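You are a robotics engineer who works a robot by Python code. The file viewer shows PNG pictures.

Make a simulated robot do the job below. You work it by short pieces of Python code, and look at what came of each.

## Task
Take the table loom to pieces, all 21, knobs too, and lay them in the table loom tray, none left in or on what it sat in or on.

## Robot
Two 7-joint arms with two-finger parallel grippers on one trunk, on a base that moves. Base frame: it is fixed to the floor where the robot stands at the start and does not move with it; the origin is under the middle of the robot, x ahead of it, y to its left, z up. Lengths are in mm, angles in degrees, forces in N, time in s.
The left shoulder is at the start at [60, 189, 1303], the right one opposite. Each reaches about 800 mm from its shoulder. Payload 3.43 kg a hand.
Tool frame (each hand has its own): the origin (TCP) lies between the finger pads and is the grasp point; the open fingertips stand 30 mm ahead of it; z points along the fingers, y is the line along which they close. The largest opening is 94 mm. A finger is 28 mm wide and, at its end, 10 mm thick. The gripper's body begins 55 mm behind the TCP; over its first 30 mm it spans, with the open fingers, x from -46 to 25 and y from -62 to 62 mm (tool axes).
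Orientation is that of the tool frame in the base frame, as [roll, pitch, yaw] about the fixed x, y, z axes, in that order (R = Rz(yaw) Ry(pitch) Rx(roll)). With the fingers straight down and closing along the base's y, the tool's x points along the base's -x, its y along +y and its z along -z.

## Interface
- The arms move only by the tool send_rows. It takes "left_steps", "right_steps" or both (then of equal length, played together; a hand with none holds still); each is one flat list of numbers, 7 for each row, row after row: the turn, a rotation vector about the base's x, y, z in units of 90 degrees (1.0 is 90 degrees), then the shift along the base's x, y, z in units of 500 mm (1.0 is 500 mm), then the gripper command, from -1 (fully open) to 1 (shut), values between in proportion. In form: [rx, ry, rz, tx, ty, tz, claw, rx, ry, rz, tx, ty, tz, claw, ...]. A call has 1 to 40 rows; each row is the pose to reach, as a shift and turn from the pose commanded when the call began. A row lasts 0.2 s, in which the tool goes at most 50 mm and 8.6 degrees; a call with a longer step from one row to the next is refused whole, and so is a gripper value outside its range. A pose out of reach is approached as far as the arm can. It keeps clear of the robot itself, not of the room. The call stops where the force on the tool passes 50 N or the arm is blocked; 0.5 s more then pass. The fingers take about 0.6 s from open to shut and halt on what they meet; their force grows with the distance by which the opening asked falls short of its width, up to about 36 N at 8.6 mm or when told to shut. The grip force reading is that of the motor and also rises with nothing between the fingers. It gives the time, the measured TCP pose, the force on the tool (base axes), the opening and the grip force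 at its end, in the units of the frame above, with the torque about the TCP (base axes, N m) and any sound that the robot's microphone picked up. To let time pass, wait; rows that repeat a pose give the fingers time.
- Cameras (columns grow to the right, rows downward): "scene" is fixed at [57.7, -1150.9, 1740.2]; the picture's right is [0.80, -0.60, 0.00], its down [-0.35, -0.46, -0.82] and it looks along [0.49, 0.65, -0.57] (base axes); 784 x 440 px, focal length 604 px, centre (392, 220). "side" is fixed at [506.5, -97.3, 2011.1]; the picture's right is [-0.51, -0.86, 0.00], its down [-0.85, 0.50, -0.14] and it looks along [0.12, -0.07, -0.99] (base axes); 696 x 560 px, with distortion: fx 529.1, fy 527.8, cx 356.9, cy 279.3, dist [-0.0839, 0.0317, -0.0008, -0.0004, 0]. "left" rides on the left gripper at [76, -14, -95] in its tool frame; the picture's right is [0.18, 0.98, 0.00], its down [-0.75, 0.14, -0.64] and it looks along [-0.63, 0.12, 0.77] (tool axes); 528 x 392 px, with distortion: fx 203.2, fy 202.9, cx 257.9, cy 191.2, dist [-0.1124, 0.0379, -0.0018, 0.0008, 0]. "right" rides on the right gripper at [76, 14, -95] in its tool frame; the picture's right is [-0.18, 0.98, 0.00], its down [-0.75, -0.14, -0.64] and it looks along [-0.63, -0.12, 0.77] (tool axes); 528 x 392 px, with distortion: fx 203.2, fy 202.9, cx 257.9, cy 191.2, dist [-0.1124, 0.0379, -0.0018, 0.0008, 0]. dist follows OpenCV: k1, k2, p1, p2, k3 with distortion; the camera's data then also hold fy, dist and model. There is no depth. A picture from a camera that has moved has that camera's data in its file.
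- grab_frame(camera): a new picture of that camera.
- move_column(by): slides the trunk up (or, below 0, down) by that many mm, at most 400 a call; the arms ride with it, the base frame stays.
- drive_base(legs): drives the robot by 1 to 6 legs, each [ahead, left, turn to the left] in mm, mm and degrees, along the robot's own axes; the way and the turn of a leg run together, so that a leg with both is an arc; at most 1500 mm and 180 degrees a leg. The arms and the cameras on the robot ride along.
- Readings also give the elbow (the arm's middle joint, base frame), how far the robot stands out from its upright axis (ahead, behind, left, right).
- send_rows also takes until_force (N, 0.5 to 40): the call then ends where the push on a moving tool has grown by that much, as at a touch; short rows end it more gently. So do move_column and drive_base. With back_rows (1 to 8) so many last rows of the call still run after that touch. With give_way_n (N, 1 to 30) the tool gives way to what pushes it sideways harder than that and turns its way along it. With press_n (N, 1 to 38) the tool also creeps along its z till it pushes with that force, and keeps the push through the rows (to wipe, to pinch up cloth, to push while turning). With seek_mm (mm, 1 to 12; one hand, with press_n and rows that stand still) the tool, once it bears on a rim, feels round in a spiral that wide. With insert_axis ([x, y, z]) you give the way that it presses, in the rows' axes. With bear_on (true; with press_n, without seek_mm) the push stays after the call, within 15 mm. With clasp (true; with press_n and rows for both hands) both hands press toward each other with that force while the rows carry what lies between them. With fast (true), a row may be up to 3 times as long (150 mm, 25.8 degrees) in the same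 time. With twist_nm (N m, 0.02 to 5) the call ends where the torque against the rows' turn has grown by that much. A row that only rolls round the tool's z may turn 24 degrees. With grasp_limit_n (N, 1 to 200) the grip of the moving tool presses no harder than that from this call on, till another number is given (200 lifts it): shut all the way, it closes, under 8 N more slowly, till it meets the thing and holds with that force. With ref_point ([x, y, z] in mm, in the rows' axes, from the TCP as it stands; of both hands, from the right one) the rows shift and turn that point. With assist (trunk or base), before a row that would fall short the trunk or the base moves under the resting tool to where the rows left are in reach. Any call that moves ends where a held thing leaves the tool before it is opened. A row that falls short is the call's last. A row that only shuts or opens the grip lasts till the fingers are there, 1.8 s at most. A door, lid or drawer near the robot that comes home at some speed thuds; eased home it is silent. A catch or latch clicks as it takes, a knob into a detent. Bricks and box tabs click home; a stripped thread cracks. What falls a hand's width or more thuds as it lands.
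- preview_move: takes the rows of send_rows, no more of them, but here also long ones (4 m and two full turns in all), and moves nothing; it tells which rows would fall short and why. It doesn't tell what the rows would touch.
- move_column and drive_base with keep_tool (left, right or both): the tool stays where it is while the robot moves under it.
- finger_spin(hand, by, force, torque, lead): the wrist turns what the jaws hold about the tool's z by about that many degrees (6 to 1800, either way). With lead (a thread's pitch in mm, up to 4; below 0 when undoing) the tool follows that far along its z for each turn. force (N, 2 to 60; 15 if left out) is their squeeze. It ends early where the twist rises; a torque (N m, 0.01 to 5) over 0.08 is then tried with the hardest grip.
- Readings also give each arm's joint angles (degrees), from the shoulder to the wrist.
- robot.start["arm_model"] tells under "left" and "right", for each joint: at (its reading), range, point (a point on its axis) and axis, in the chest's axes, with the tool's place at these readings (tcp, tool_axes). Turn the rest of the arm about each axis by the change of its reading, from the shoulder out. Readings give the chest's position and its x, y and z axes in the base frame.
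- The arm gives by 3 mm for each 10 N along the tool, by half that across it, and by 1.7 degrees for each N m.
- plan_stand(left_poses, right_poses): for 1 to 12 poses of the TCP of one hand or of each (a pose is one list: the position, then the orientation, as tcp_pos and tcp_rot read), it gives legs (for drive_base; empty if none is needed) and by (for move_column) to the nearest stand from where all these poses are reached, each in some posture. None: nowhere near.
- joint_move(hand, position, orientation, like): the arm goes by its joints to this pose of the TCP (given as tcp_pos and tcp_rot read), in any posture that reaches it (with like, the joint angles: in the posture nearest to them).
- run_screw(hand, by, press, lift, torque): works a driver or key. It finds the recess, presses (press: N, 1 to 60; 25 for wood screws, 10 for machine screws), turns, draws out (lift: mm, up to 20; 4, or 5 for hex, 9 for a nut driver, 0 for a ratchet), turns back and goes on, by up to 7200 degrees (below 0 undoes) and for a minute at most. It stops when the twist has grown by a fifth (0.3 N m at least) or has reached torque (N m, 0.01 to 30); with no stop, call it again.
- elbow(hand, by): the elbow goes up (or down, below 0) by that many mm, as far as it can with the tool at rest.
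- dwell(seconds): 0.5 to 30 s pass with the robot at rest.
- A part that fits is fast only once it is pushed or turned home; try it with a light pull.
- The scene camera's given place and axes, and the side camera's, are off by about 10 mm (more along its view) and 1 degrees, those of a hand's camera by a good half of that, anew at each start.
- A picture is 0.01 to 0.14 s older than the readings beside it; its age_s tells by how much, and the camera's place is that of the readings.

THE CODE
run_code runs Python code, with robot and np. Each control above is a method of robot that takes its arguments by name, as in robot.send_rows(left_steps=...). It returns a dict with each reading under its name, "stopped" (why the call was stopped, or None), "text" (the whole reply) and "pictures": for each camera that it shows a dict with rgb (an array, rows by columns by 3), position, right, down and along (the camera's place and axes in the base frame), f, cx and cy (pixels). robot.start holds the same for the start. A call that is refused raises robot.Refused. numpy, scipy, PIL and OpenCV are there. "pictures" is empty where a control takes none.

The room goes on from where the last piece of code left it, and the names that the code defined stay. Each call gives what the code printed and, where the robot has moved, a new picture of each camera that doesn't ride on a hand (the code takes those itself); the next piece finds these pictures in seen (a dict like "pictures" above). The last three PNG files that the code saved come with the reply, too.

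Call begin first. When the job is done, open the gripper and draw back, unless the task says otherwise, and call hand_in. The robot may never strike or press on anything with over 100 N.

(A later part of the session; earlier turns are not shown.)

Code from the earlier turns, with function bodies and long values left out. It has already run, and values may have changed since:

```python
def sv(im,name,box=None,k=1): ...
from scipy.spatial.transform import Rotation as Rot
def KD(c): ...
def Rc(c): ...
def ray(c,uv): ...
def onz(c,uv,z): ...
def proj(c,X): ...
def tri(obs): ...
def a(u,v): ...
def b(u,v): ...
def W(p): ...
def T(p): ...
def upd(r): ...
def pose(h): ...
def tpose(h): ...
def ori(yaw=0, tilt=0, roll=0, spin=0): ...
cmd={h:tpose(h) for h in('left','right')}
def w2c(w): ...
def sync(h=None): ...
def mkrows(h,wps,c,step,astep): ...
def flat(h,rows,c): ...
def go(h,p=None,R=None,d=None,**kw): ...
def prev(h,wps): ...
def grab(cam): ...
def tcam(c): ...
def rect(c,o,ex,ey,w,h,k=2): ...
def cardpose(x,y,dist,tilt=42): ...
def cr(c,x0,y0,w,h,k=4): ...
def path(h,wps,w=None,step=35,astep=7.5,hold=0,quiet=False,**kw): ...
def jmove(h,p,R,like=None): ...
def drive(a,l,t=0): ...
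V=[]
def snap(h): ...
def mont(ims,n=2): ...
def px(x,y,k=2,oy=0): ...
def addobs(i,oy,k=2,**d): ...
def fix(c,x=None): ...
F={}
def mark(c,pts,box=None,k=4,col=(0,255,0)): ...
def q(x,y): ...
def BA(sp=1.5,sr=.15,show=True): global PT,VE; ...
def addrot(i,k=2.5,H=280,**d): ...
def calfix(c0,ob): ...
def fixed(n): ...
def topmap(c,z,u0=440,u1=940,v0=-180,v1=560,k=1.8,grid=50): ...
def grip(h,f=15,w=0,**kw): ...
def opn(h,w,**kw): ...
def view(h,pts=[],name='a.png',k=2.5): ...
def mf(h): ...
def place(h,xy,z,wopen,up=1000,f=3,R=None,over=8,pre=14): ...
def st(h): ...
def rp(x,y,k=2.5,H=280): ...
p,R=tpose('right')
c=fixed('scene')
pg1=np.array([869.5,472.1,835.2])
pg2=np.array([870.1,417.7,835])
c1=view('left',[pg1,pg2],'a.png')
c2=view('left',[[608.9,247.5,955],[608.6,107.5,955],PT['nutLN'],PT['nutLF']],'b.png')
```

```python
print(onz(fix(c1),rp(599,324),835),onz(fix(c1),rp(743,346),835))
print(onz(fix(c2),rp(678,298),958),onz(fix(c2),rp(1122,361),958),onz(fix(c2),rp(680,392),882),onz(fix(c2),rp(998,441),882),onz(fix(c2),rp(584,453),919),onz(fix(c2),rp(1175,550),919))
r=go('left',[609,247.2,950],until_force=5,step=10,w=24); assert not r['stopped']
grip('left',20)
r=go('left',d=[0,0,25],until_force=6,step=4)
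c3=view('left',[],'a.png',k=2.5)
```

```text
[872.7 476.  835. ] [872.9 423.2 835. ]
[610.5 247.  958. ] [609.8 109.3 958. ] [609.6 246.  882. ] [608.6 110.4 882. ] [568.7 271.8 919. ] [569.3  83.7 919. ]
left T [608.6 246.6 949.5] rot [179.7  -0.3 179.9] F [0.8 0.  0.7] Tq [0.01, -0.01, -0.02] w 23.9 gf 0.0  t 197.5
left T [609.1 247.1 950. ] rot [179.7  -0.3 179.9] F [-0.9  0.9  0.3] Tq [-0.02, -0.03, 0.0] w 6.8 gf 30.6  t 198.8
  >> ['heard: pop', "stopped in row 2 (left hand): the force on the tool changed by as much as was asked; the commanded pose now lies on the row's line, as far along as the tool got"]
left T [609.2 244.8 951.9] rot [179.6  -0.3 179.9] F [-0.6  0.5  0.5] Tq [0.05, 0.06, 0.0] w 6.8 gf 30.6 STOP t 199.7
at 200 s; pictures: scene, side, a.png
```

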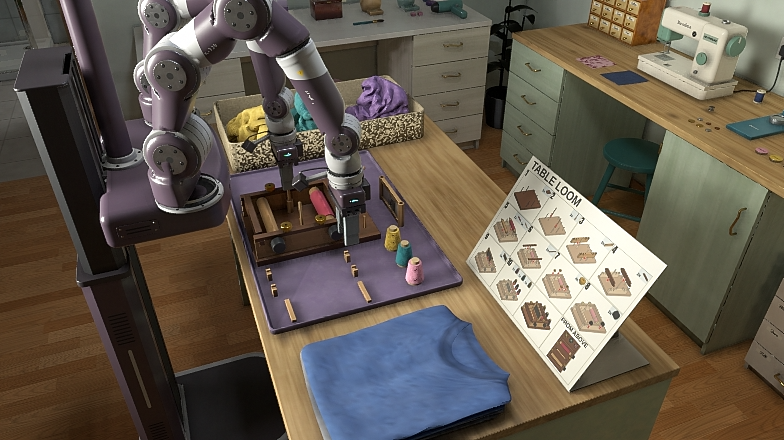

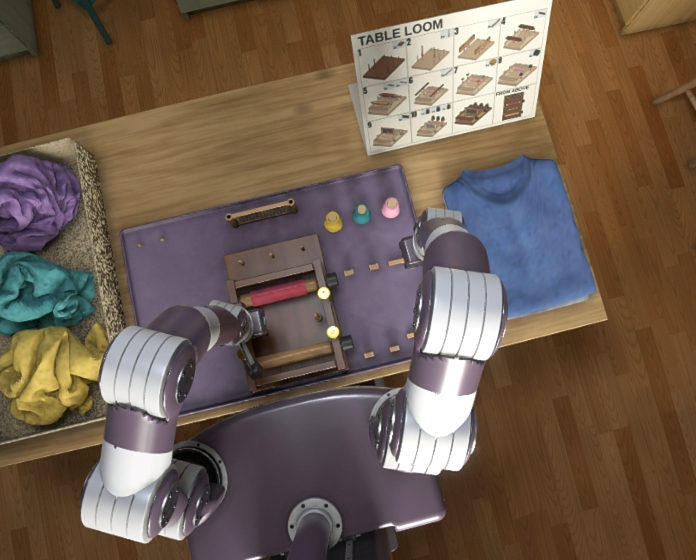

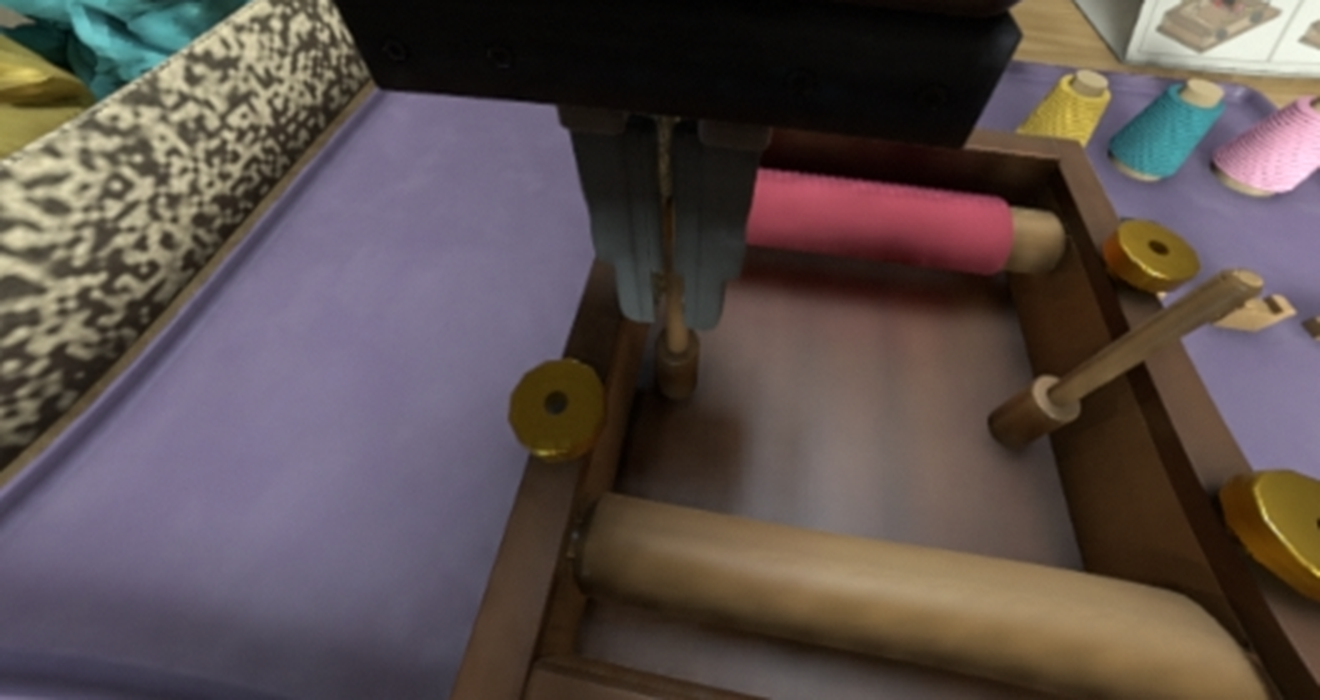

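```python
r=go('left',d=[0,1,25],until_force=8,step=4); assert not r['stopped']
go('left',[None,None,1045],step=20)
c4=view('left',[],'b.png',k=2)
path('left',[([720,400,1045],ori()),([872.7,476,990],ori())],quiet=True)
go('left',[872.7,476,950],hold=2,step=15)
p,R=tpose('left')
c=view('left',[[872.7,476,835],p+R@[0,0,106]],'a.png',k=2.5)
c=fixed('scene');sv(mark(c,[pg1,pg2],(320,100,400,180),10),'c.png')
```

```text
left T [609.5 247.3 973. ] rot [179.7  -0.2 179.9] F [-0.3 -0.3  0.5] Tq [0.03, 0.03, 0.01] w 6.8 gf 30.6  t 201.5
left T [ 608.6  246.7 1042.3] rot [179.7  -0.2 179.9] F [ 0.1 -0.1 -0.3] Tq [-0.02, -0.02, -0.01] w 6.8 gf 30.3  t 202.8
left T [872.8 479.2 949.1] rot [-179.7    0.2  179.9] F [0.2 0.6 0.1] Tq [-0.0, 0.01, 0.0] w 6.8 gf 30.6  t 206.7
at 207 s; pictures: scene, side, b.png, a.png, c.png
```

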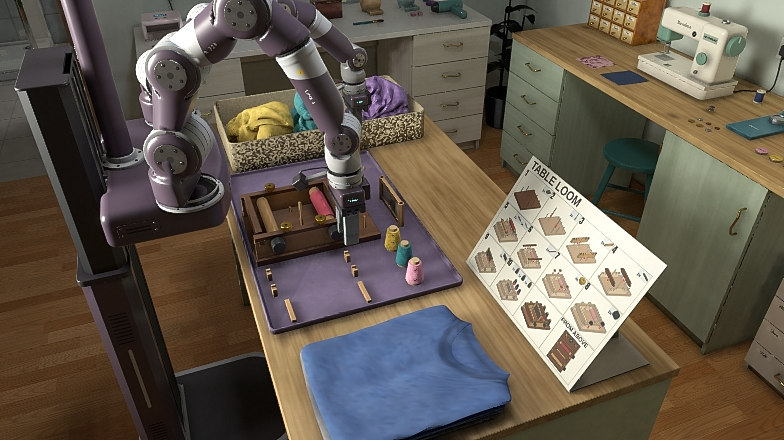

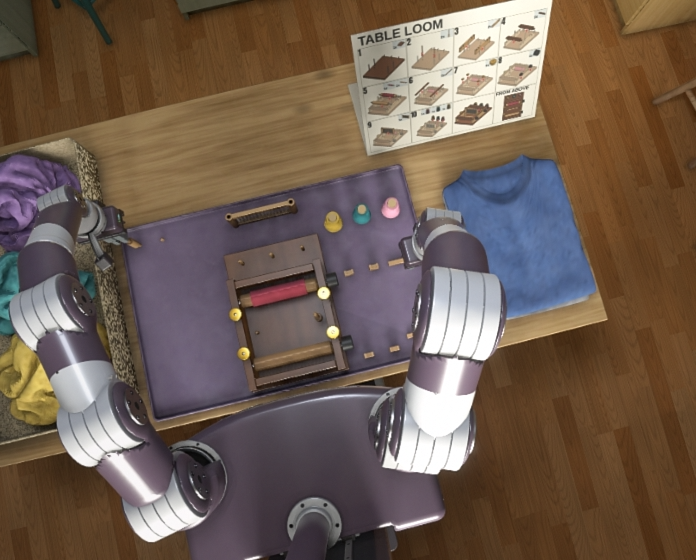

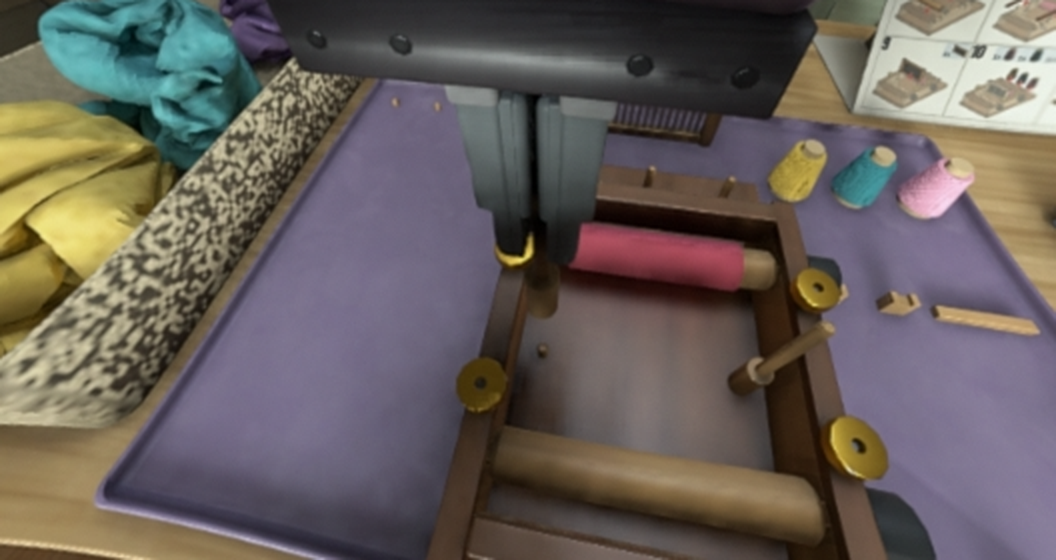

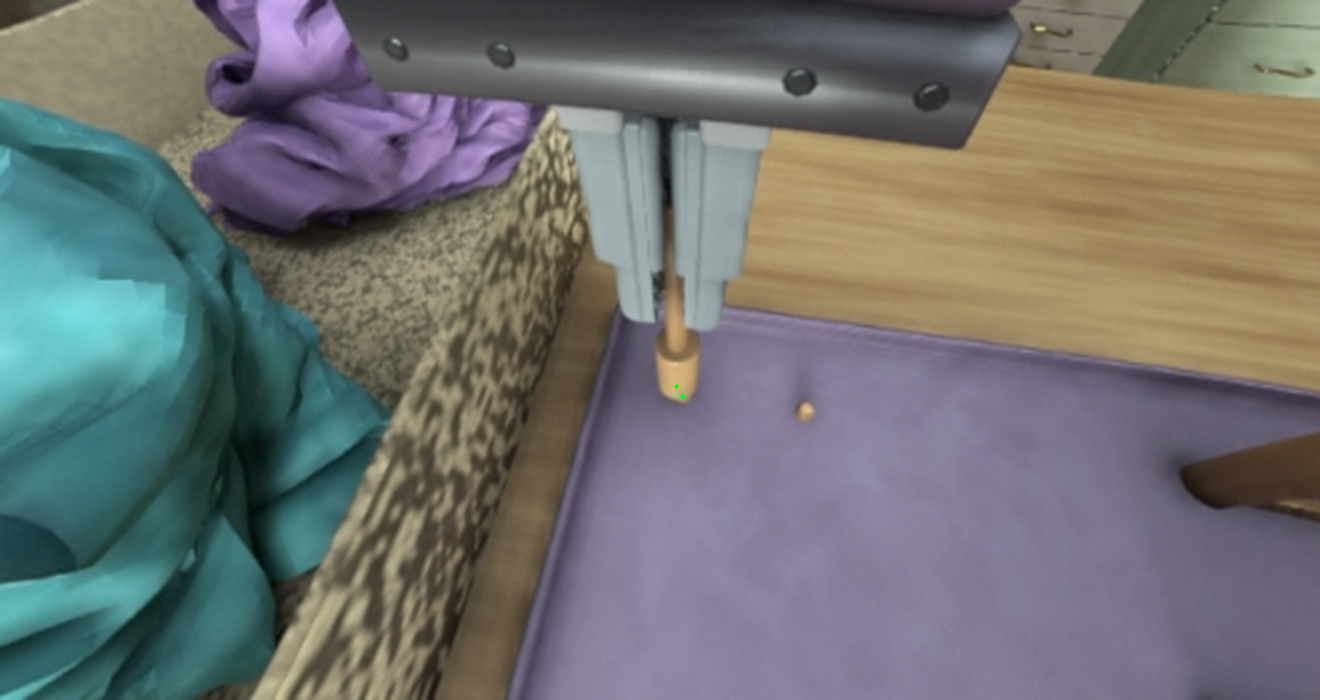

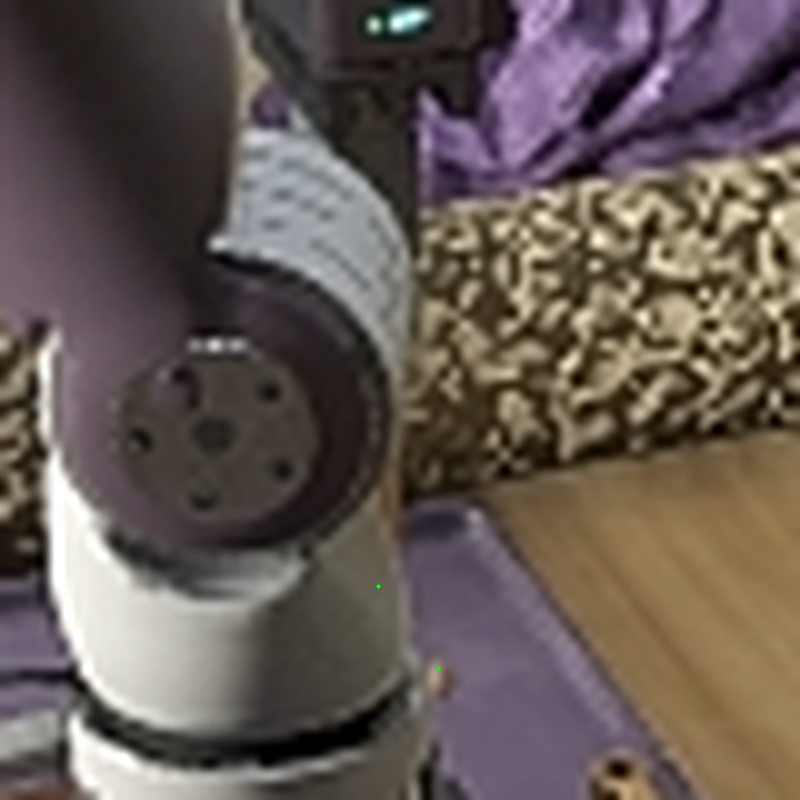

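```python
cp=V[-1]
X2=onz(fix(cp),rp(806,408),835);print(X2,tri([(fix(cp),rp(806,408)),(fix(c1),rp(743,345))]))
p,R=tpose('left');print('foot',p+R@[0,0,106])
def goto(h,p,R=None,tol=0.9,n=2,**kw):
    # move, then correct by the measured pose
    p=np.array(p,float); Rt=cmd[h][1] if R is None else R
    go(h,p,Rt,quiet=True,hold=1,**kw)
    for i in range(n):
        pm,Rm=tpose(h); e=p-pm; er=np.degrees(Rot.from_matrix(Rt@Rm.T).magnitude())
        if np.linalg.norm(e)<tol and er<.25: break
        sync(h); go(h,p,Rt,quiet=True,hold=1)
    st(h)
goto('left',[872.5,475.7,946],ori())
c=view('left',[[872.7,476,835]],'a.png',k=2.5)
r=go('left',[None,None,922],until_force=4,step=2)
```

```text
[876.  421.9 835. ] (array([875.5, 422.4, 833.1]), array([1.3, 1.3]))
foot [873.2 478.7 843.1]
left T [872.8 475.2 944. ] rot [-179.9   -0.2  179.9] F [-0.2 -1.  -0.3] Tq [-0.01, 0.01, 0.01] w 6.8 gf 30.9  t 208.4
  >> ["stopped in row 8 (left hand): the force on the tool changed by as much as was asked; the commanded pose now lies on the row's line, as far along as the tool got"]
left T [872.9 473.5 935.5] rot [ 179.8    0.3 -179.8] F [-0.   0.7 -0.2] Tq [-0.01, 0.02, 0.03] w 6.8 gf 30.6 STOP t 210.4
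at 210 s; pictures: scene, side, a.png
```

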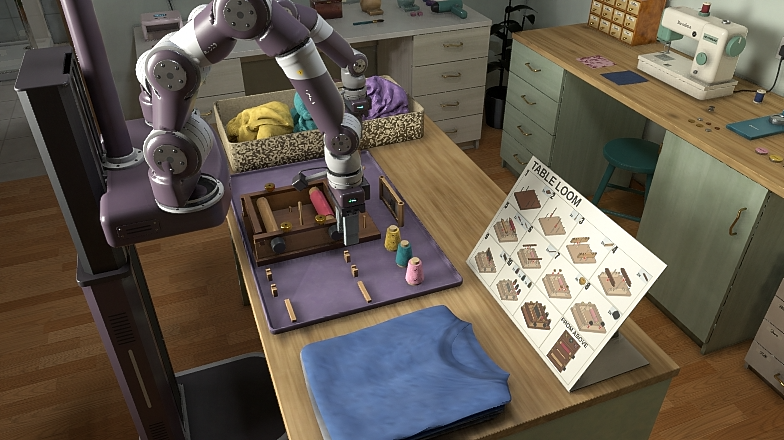

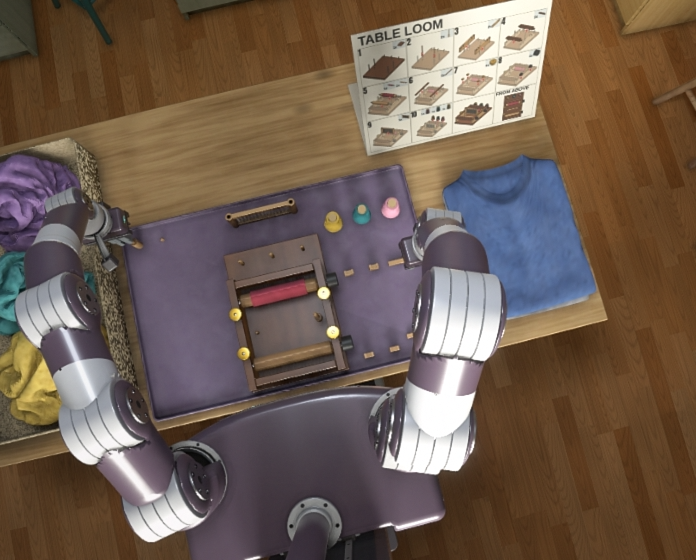

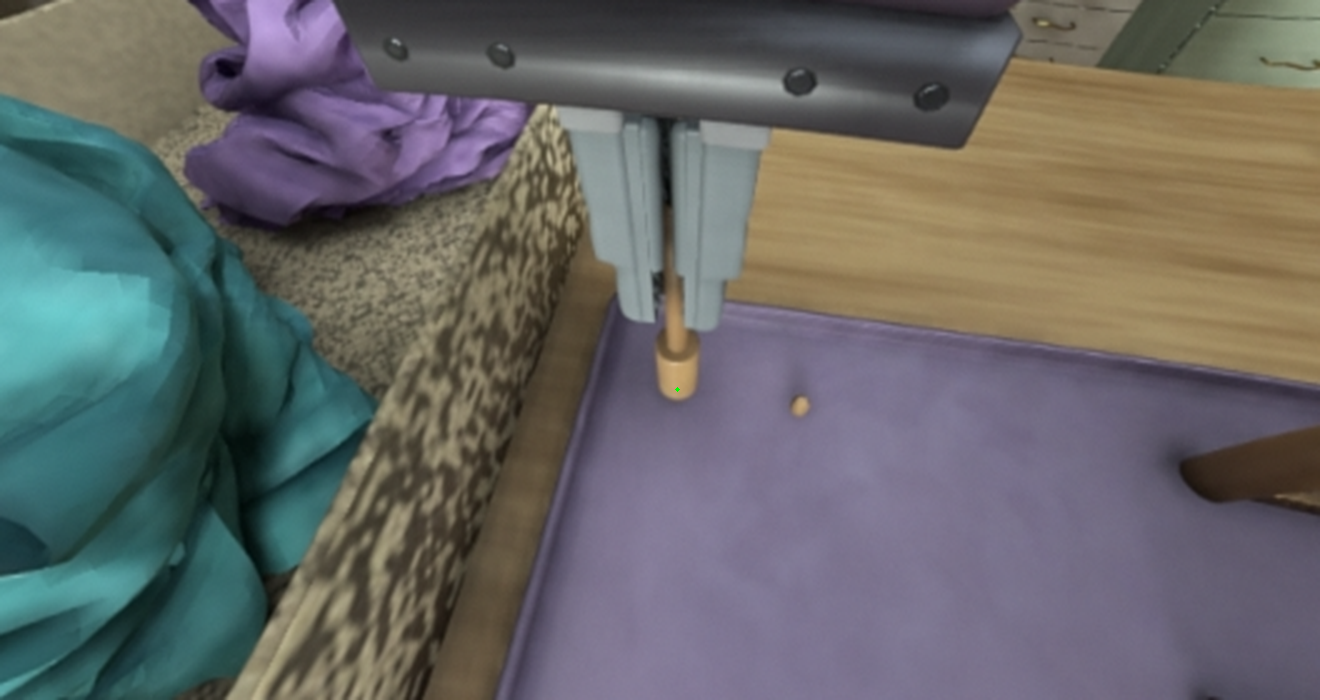

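```python
go('right',[600,-230,1030],quiet=True)
c=snap('left')
p,R=tpose('left')
sv(np.rot90(mark(c,[[872.7,476,835],[872.7,476,825]],(190,90,310,160),10),2),'a.png')
c=fixed('scene');sv(mark(c,[pg1,pg2],(330,120,390,180),12),'c.png')
c=fixed('side');sv(mark(c,[pg1,pg2],(110,215,180,265),12),'b.png')
```

```text
at 212 s; pictures: scene, side, a.png, c.png, b.png
```

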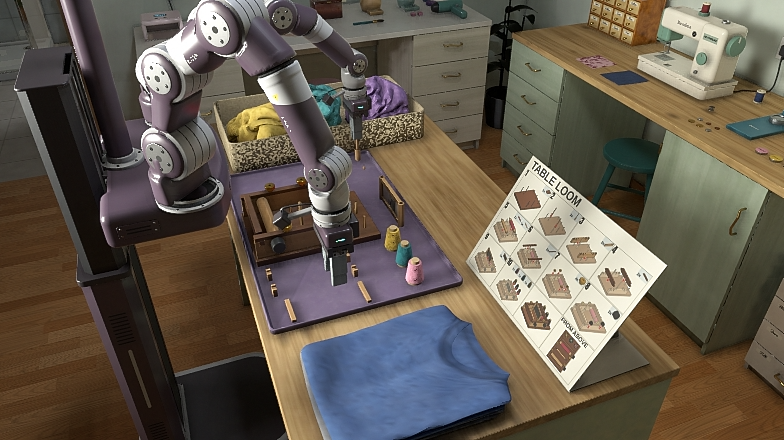

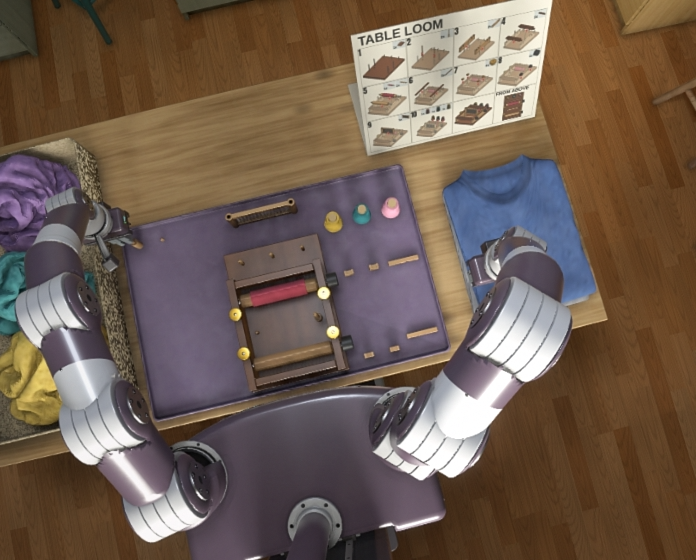

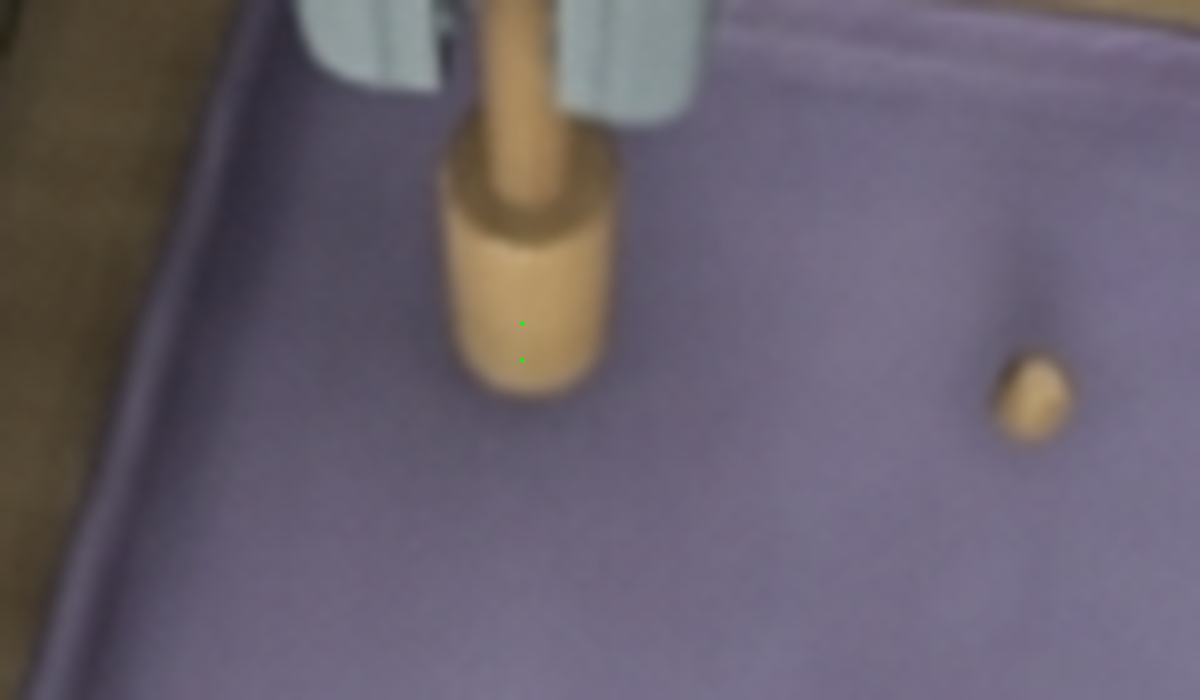

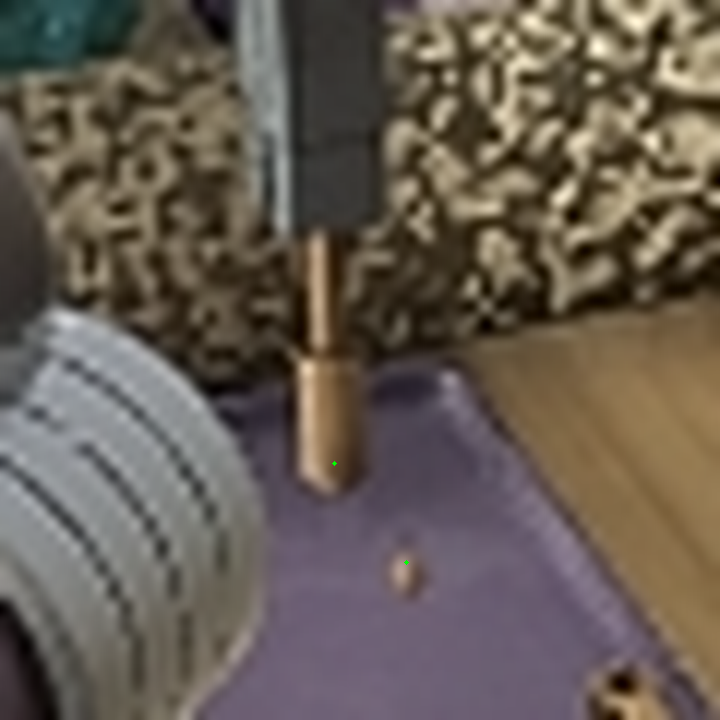

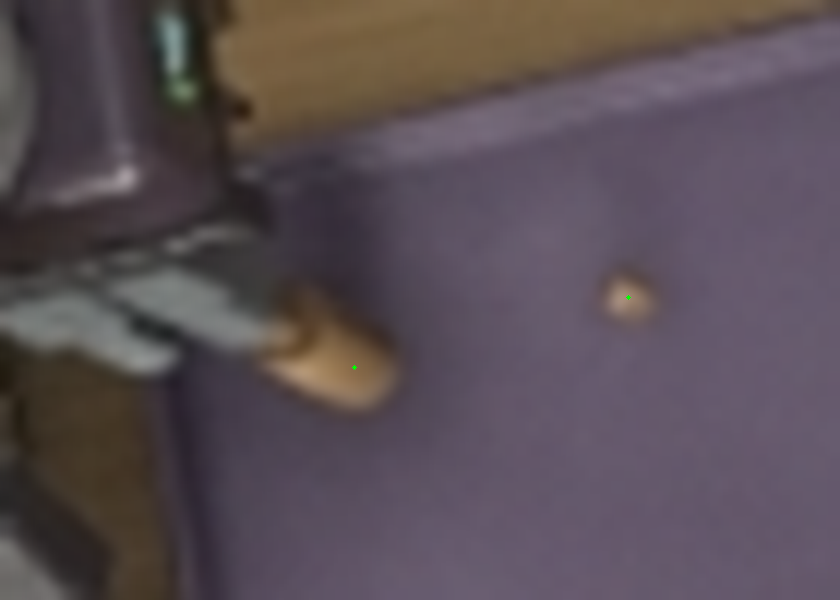

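```python
r=go('left',hold=2,press_n=6,seek_mm=3)
c=snap('left')
sv(np.rot90(mark(c,[[872.7,476,835],[872.7,476,825]],(190,90,310,160),10),2),'a.png')
```

```text
>> ['the left tool went since the first touch: [-1.0, -0.9, -0.5]']
left T [872.1 475.1 929.1] rot [179.2   0.8 179.2] F [1.5 3.4 5.3] Tq [0.27, -0.21, 0.0] w 6.8 gf 30.5  t 229.5
at 229 s; pictures: scene, side, a.png
```

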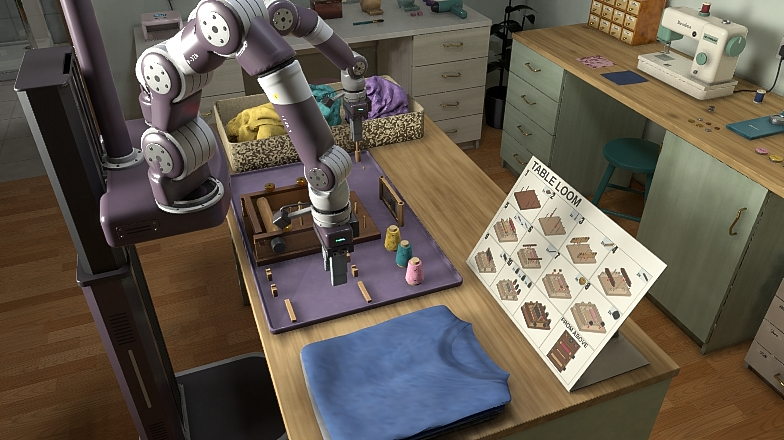

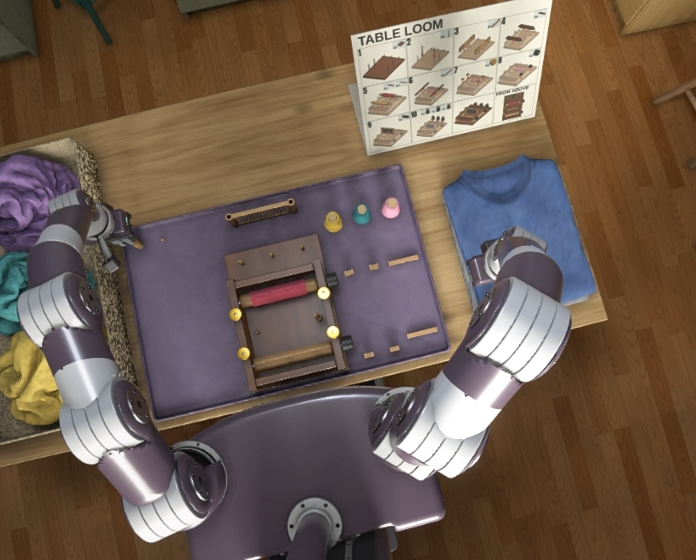

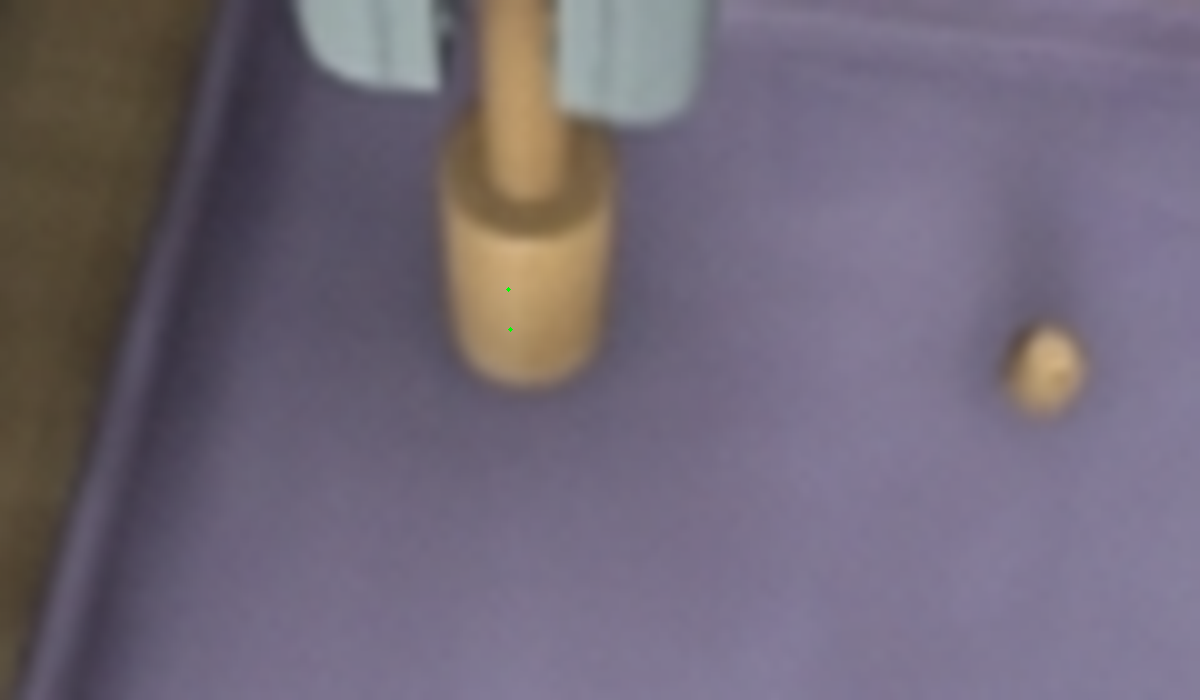

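```python
go('left',[872.8,475.8,930.3],ori(),hold=2)
opn('left',26)
go('left',d=[0,0,50],step=10,quiet=True)
view('left',[],'a.png',k=2)
go('left',[None,None,1030],quiet=True)
path('left',[([720,330,1040],ori()),([609.5,108.3,1020],ori())],quiet=True)
goto('left',[609.5,108.3,995],ori())
c2=view('left',[[609.5,108.3,958],PT['nutRN'],PT['nutRF']],'b.png')
```

```text
left T [873.1 474.9 929.5] rot [-180.    -0.1 -179.2] F [2.  3.  4.5] Tq [0.33, -0.3, 0.0] w 6.8 gf 30.5  t 230.1
left T [873.  475.1 929.6] rot [ 179.8   -0.1 -179.2] F [ 0.3 -0.5 -0.3] Tq [0.02, -0.0, 0.0] w 26.2 gf 0.2  t 231.5
left T [606.6 109.3 994.9] rot [180.    0.1 179.8] F [0.4 0.2 0.8] Tq [-0.02, 0.03, 0.03] w 26.2 gf 0.2  t 239.7
at 240 s; pictures: scene, side, a.png, b.png
```

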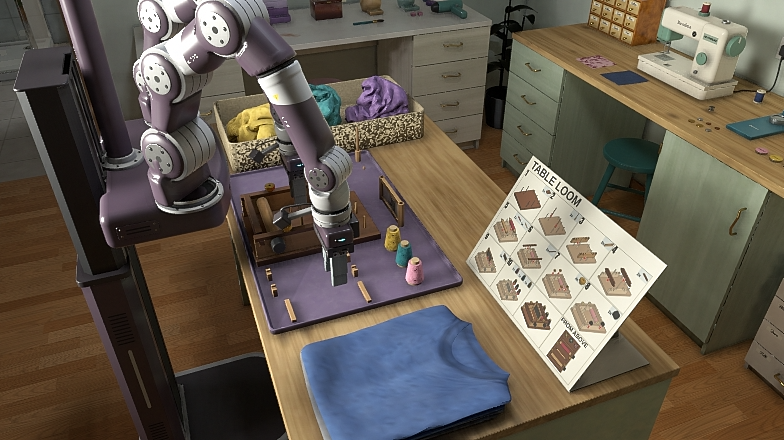

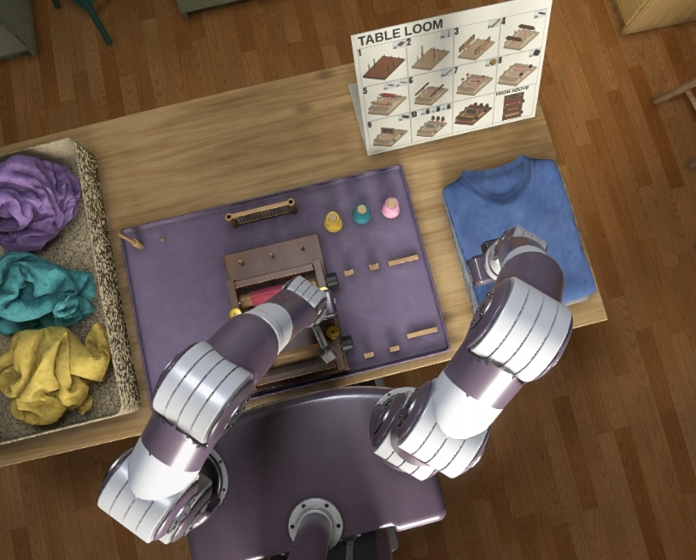

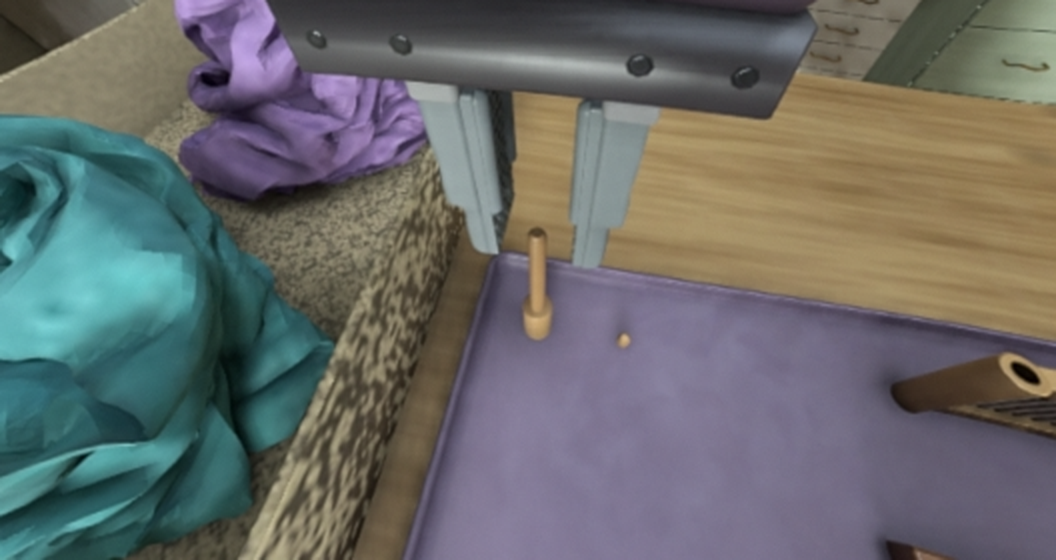

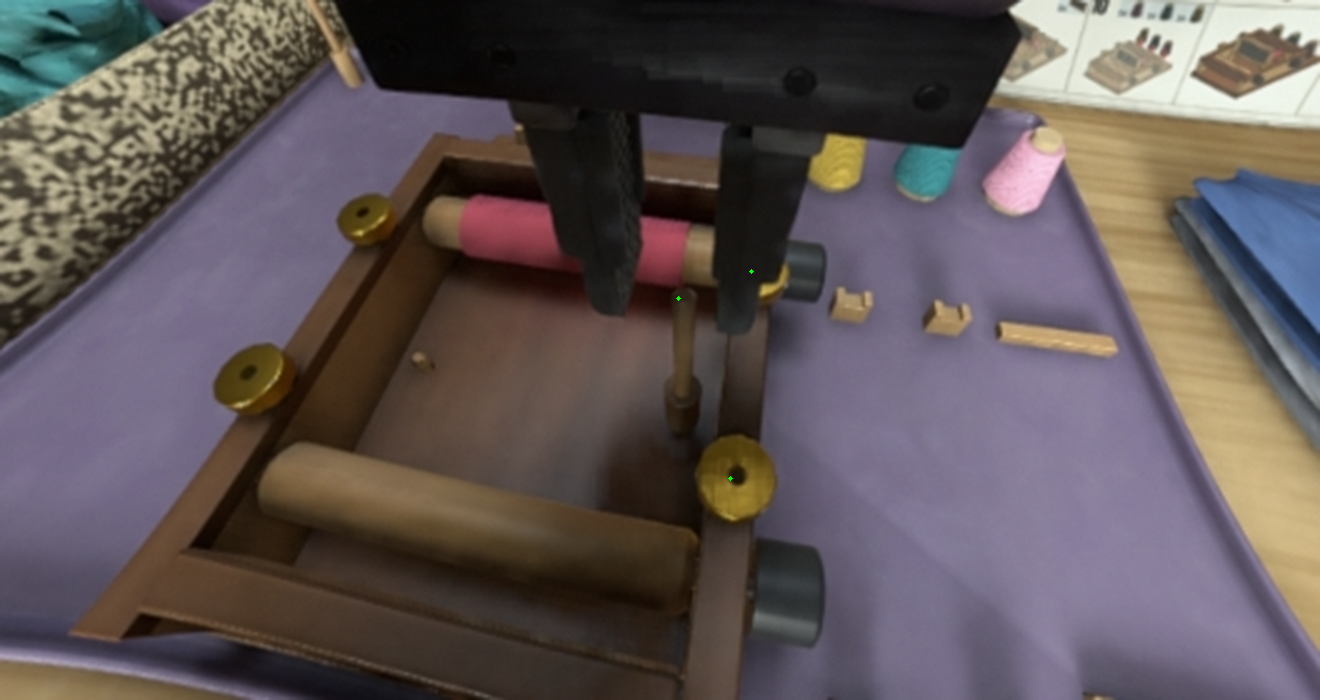

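```python
CT={}
for h in('left','right'):
    c=fix(F[h,94]);p,R=c['tcp']; CT[h]=(R.T@(c['position']-p),R.T@Rc(c)); print(h,CT[h][0])
def snap(h):
    c=grab(h); p,R=cmd[h]
    c['rep']=c['position']; c['meas']=tpose(h); c['tcp']=(p.copy(),R.copy())
    c['position']=p+R@CT[h][0]; c['right'],c['down'],c['along']=(R@CT[h][1]).T
    V.append(c); return c
c=snap('left')
X=onz(c,rp(684,296),958);Xf=onz(c,rp(683,389),882);print(cmd['left'][0],X,Xf)
r=go('left',[(X[0]+Xf[0])/2,(X[1]+Xf[1])/2,995],quiet=True)
r=go('left',[None,None,950],until_force=5,step=10); assert not r['stopped']
grip('left',20)
r=go('left',d=[0,0,25],until_force=10,step=3)
c3=view('left',[],'a.png',k=2)
```

```text
left [  83.5  -14.9 -101.8]
right [ 80.4  15.2 -86.8]
[609.5 108.3 995. ] [610.3 105.9 958. ] [609.6 105.5 882. ]
left T [609.3 107.4 949.4] rot [180.    0.  179.8] F [ 0.5 -0.6  0.5] Tq [-0.02, -0.01, 0.02] w 26.2 gf 0.0  t 242.4
left T [610.6 107.6 949. ] rot [179.8  -0.3 180. ] F [-0.8  0.3  1.8] Tq [-0.03, -0.03, 0.02] w 7.2 gf 22.4  t 244.0
  >> ["stopped in row 3 (left hand): the force on the tool changed by as much as was asked; the commanded pose now lies on the row's line, as far along as the tool got"]
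left T [610.4 107.6 949. ] rot [179.8  -0.3 180. ] F [ 1.6  0.4 -1. ] Tq [-0.04, -0.08, 0.02] w 7.2 gf 23.0 STOP t 245.2
at 245 s; pictures: scene, side, a.png
```

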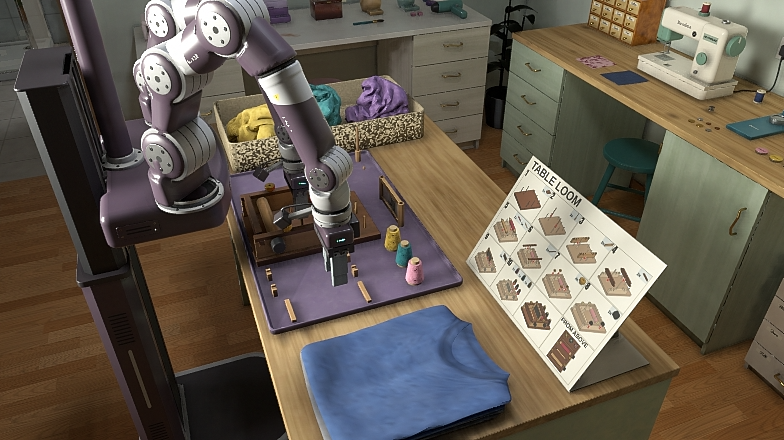

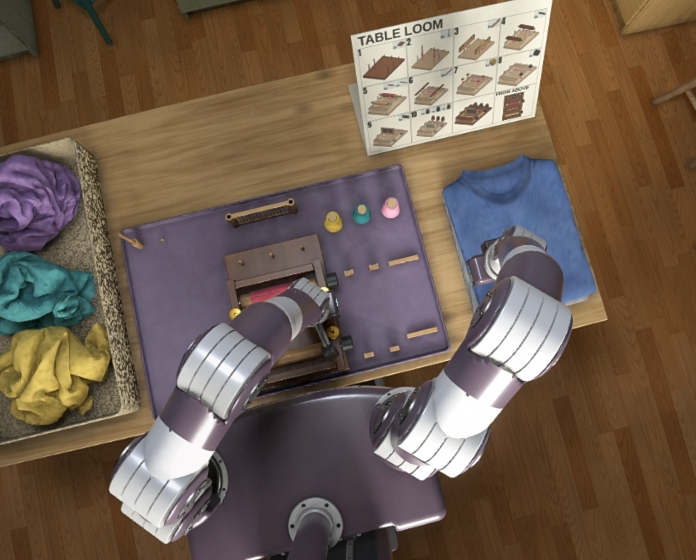

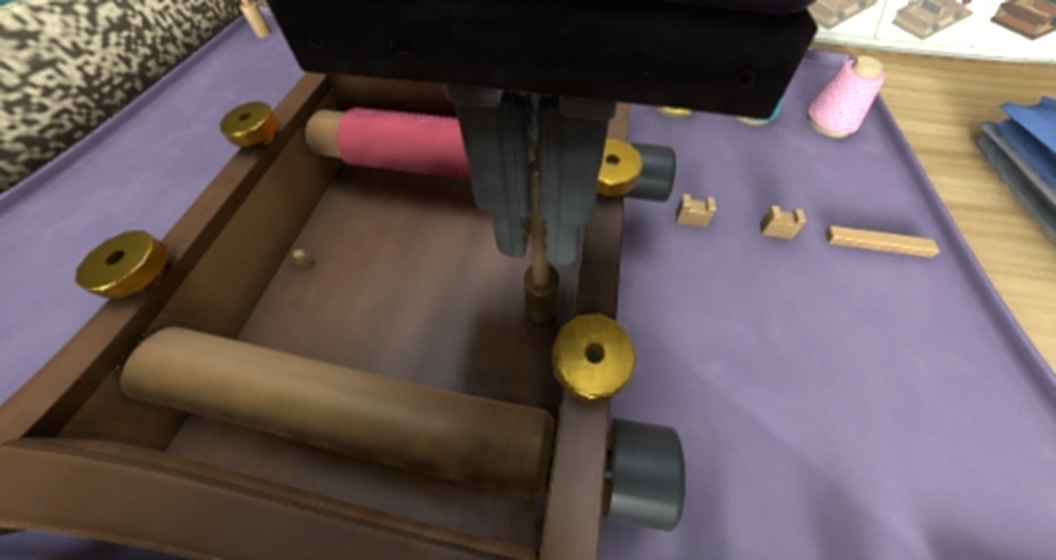

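```python
grip('left',200)
for i in range(5):
    r=go('left',d=[0,0,1.5],hold=2,quiet=True)
    print(i,tpose('left')[0],mf('left'),r.get('heard'))
    if r.get('heard'): break
c3=view('left',[],'a.png',k=2)
```

```text
left T [610.3 107.5 949. ] rot [179.8  -0.3 180. ] F [ 0.3  0.9 -0.2] Tq [-0.02, -0.05, 0.0] w 7.2 gf 22.9  t 245.8
0 [610.2 107.8 949.1] [ 1.2 -0.5 -3.8] None
  >> ['heard: pop']
1 [609.2 107.9 952.3] [ 0.6 -0.9 -0.1] pop
at 248 s; pictures: scene, side, a.png
```

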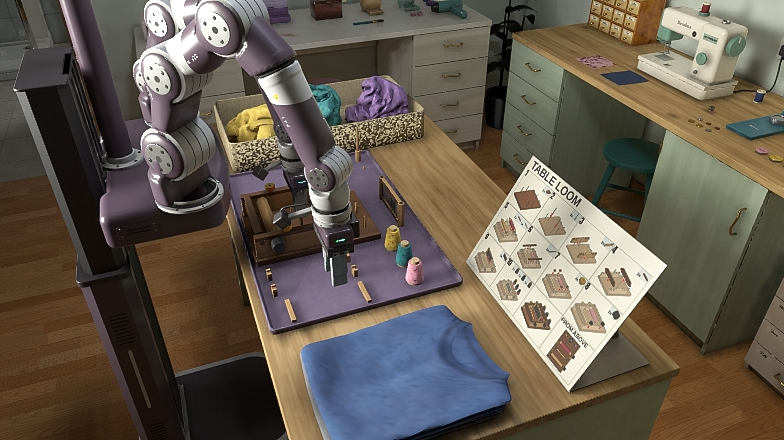

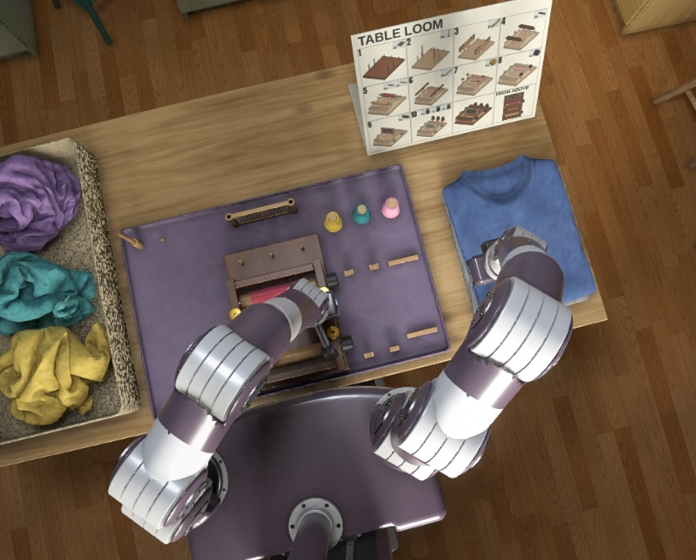

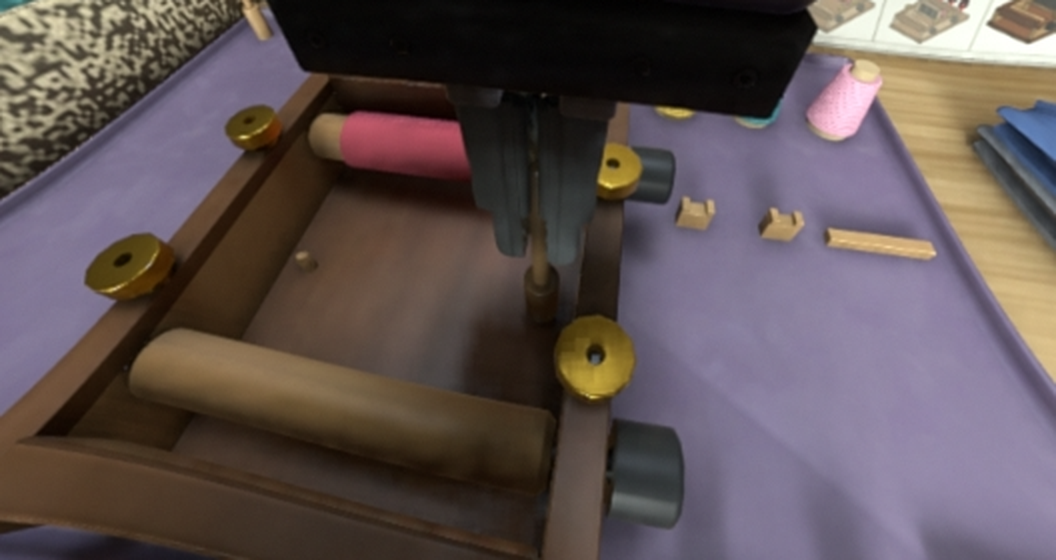

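```python
r=go('left',d=[0,0,25],until_force=8,step=4); assert not r['stopped']
go('left',[None,None,1050],step=20,quiet=True)
path('left',[([720,370,1050],ori()),([873,410,1010],ori())],quiet=True)
go('left',[873,410,950],hold=2,step=15)
p,R=cmd['left']
c=snap('left')
sv(np.rot90(mark(c,[[873.2,422.4,834],p+R@[0,0,105]],(200,85,320,155),10),2),'a.png')
```

```text
left T [608.3 108.4 977.5] rot [179.9  -0.1 180. ] F [0.2 0.5 0.9] Tq [0.02, 0.03, 0.01] w 7.2 gf 22.3  t 249.7
left T [872.4 409.  950. ] rot [-180.     0.3 -180. ] F [0.1 0.3 0.5] Tq [0.0, 0.02, 0.01] w 7.2 gf 22.4  t 256.9
at 257 s; pictures: scene, side, a.png
```

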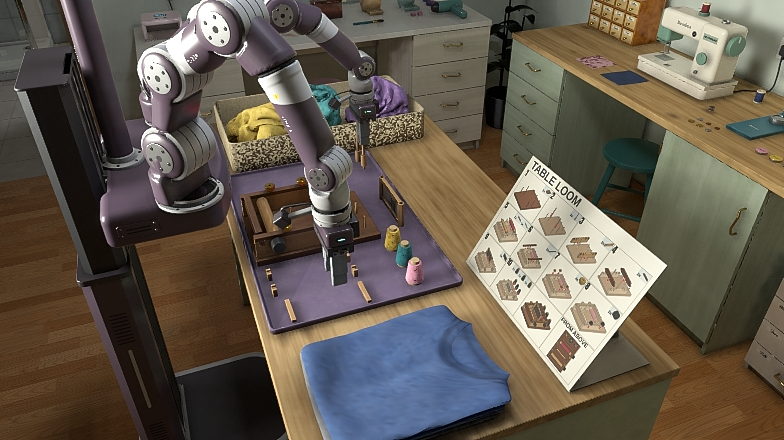

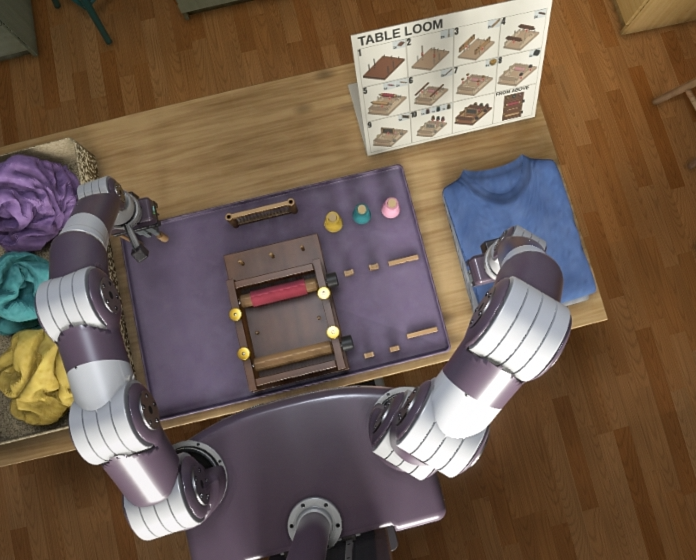

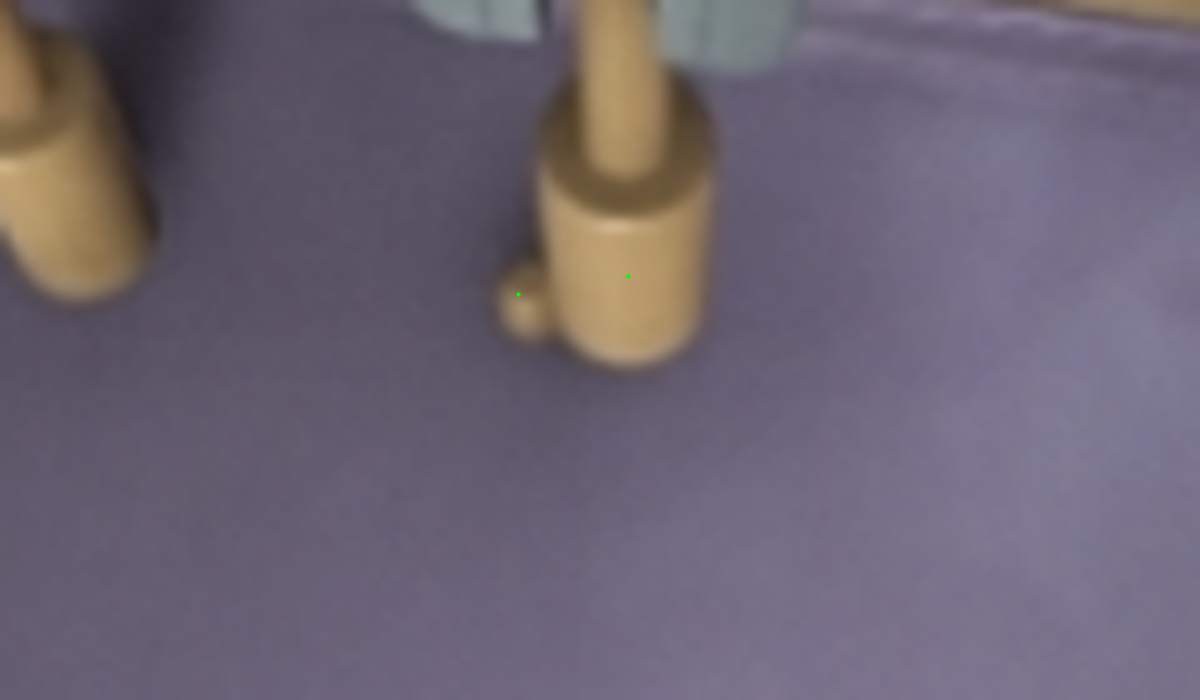

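```python
def bp(x,y,box,k):
    return (box[2]-1-((x+.5)/k-.5),box[3]-1-((y+.5)/k-.5))
bx=(200,85,320,155)
pg=onz(c,bp(531,316,bx,10),826);pgt=onz(c,bp(527,288,bx,10),833);ft=onz(c,bp(630,302,bx,10),845);print(pg,pgt,ft,onz(c,bp(627,145,bx,10),877))
d=(pg+pgt)/2-ft;print(d)
go('left',d=[d[0],d[1],-4],hold=1)
r=go('left',[None,None,924],until_force=4,step=1.5)
c=snap('left')
sv(np.rot90(mark(c,[],(200,85,320,155),10),2),'a.png')
```

```text
[874.  421.4 826. ] [874.5 421.7 833. ] [870.2 409.3 845. ] [872.7 409.9 877. ]
[  4.1  12.3 -15.5]
left T [875.8 422.2 946.2] rot [-179.9    0.3 -180. ] F [0.4 0.4 0.4] Tq [-0.02, 0.0, 0.03] w 7.2 gf 22.5  t 257.8
  >> ["stopped in row 15 (left hand): the force on the tool changed by as much as was asked; the commanded pose now lies on the row's line, as far along as the tool got"]
left T [877.5 420.8 928.6] rot [-180.     0.2 -180. ] F [-0.2  0.2 -0.6] Tq [-0.02, 0.02, -0.01] w 7.2 gf 22.5 STOP t 261.2
at 261 s; pictures: scene, side, a.png
```

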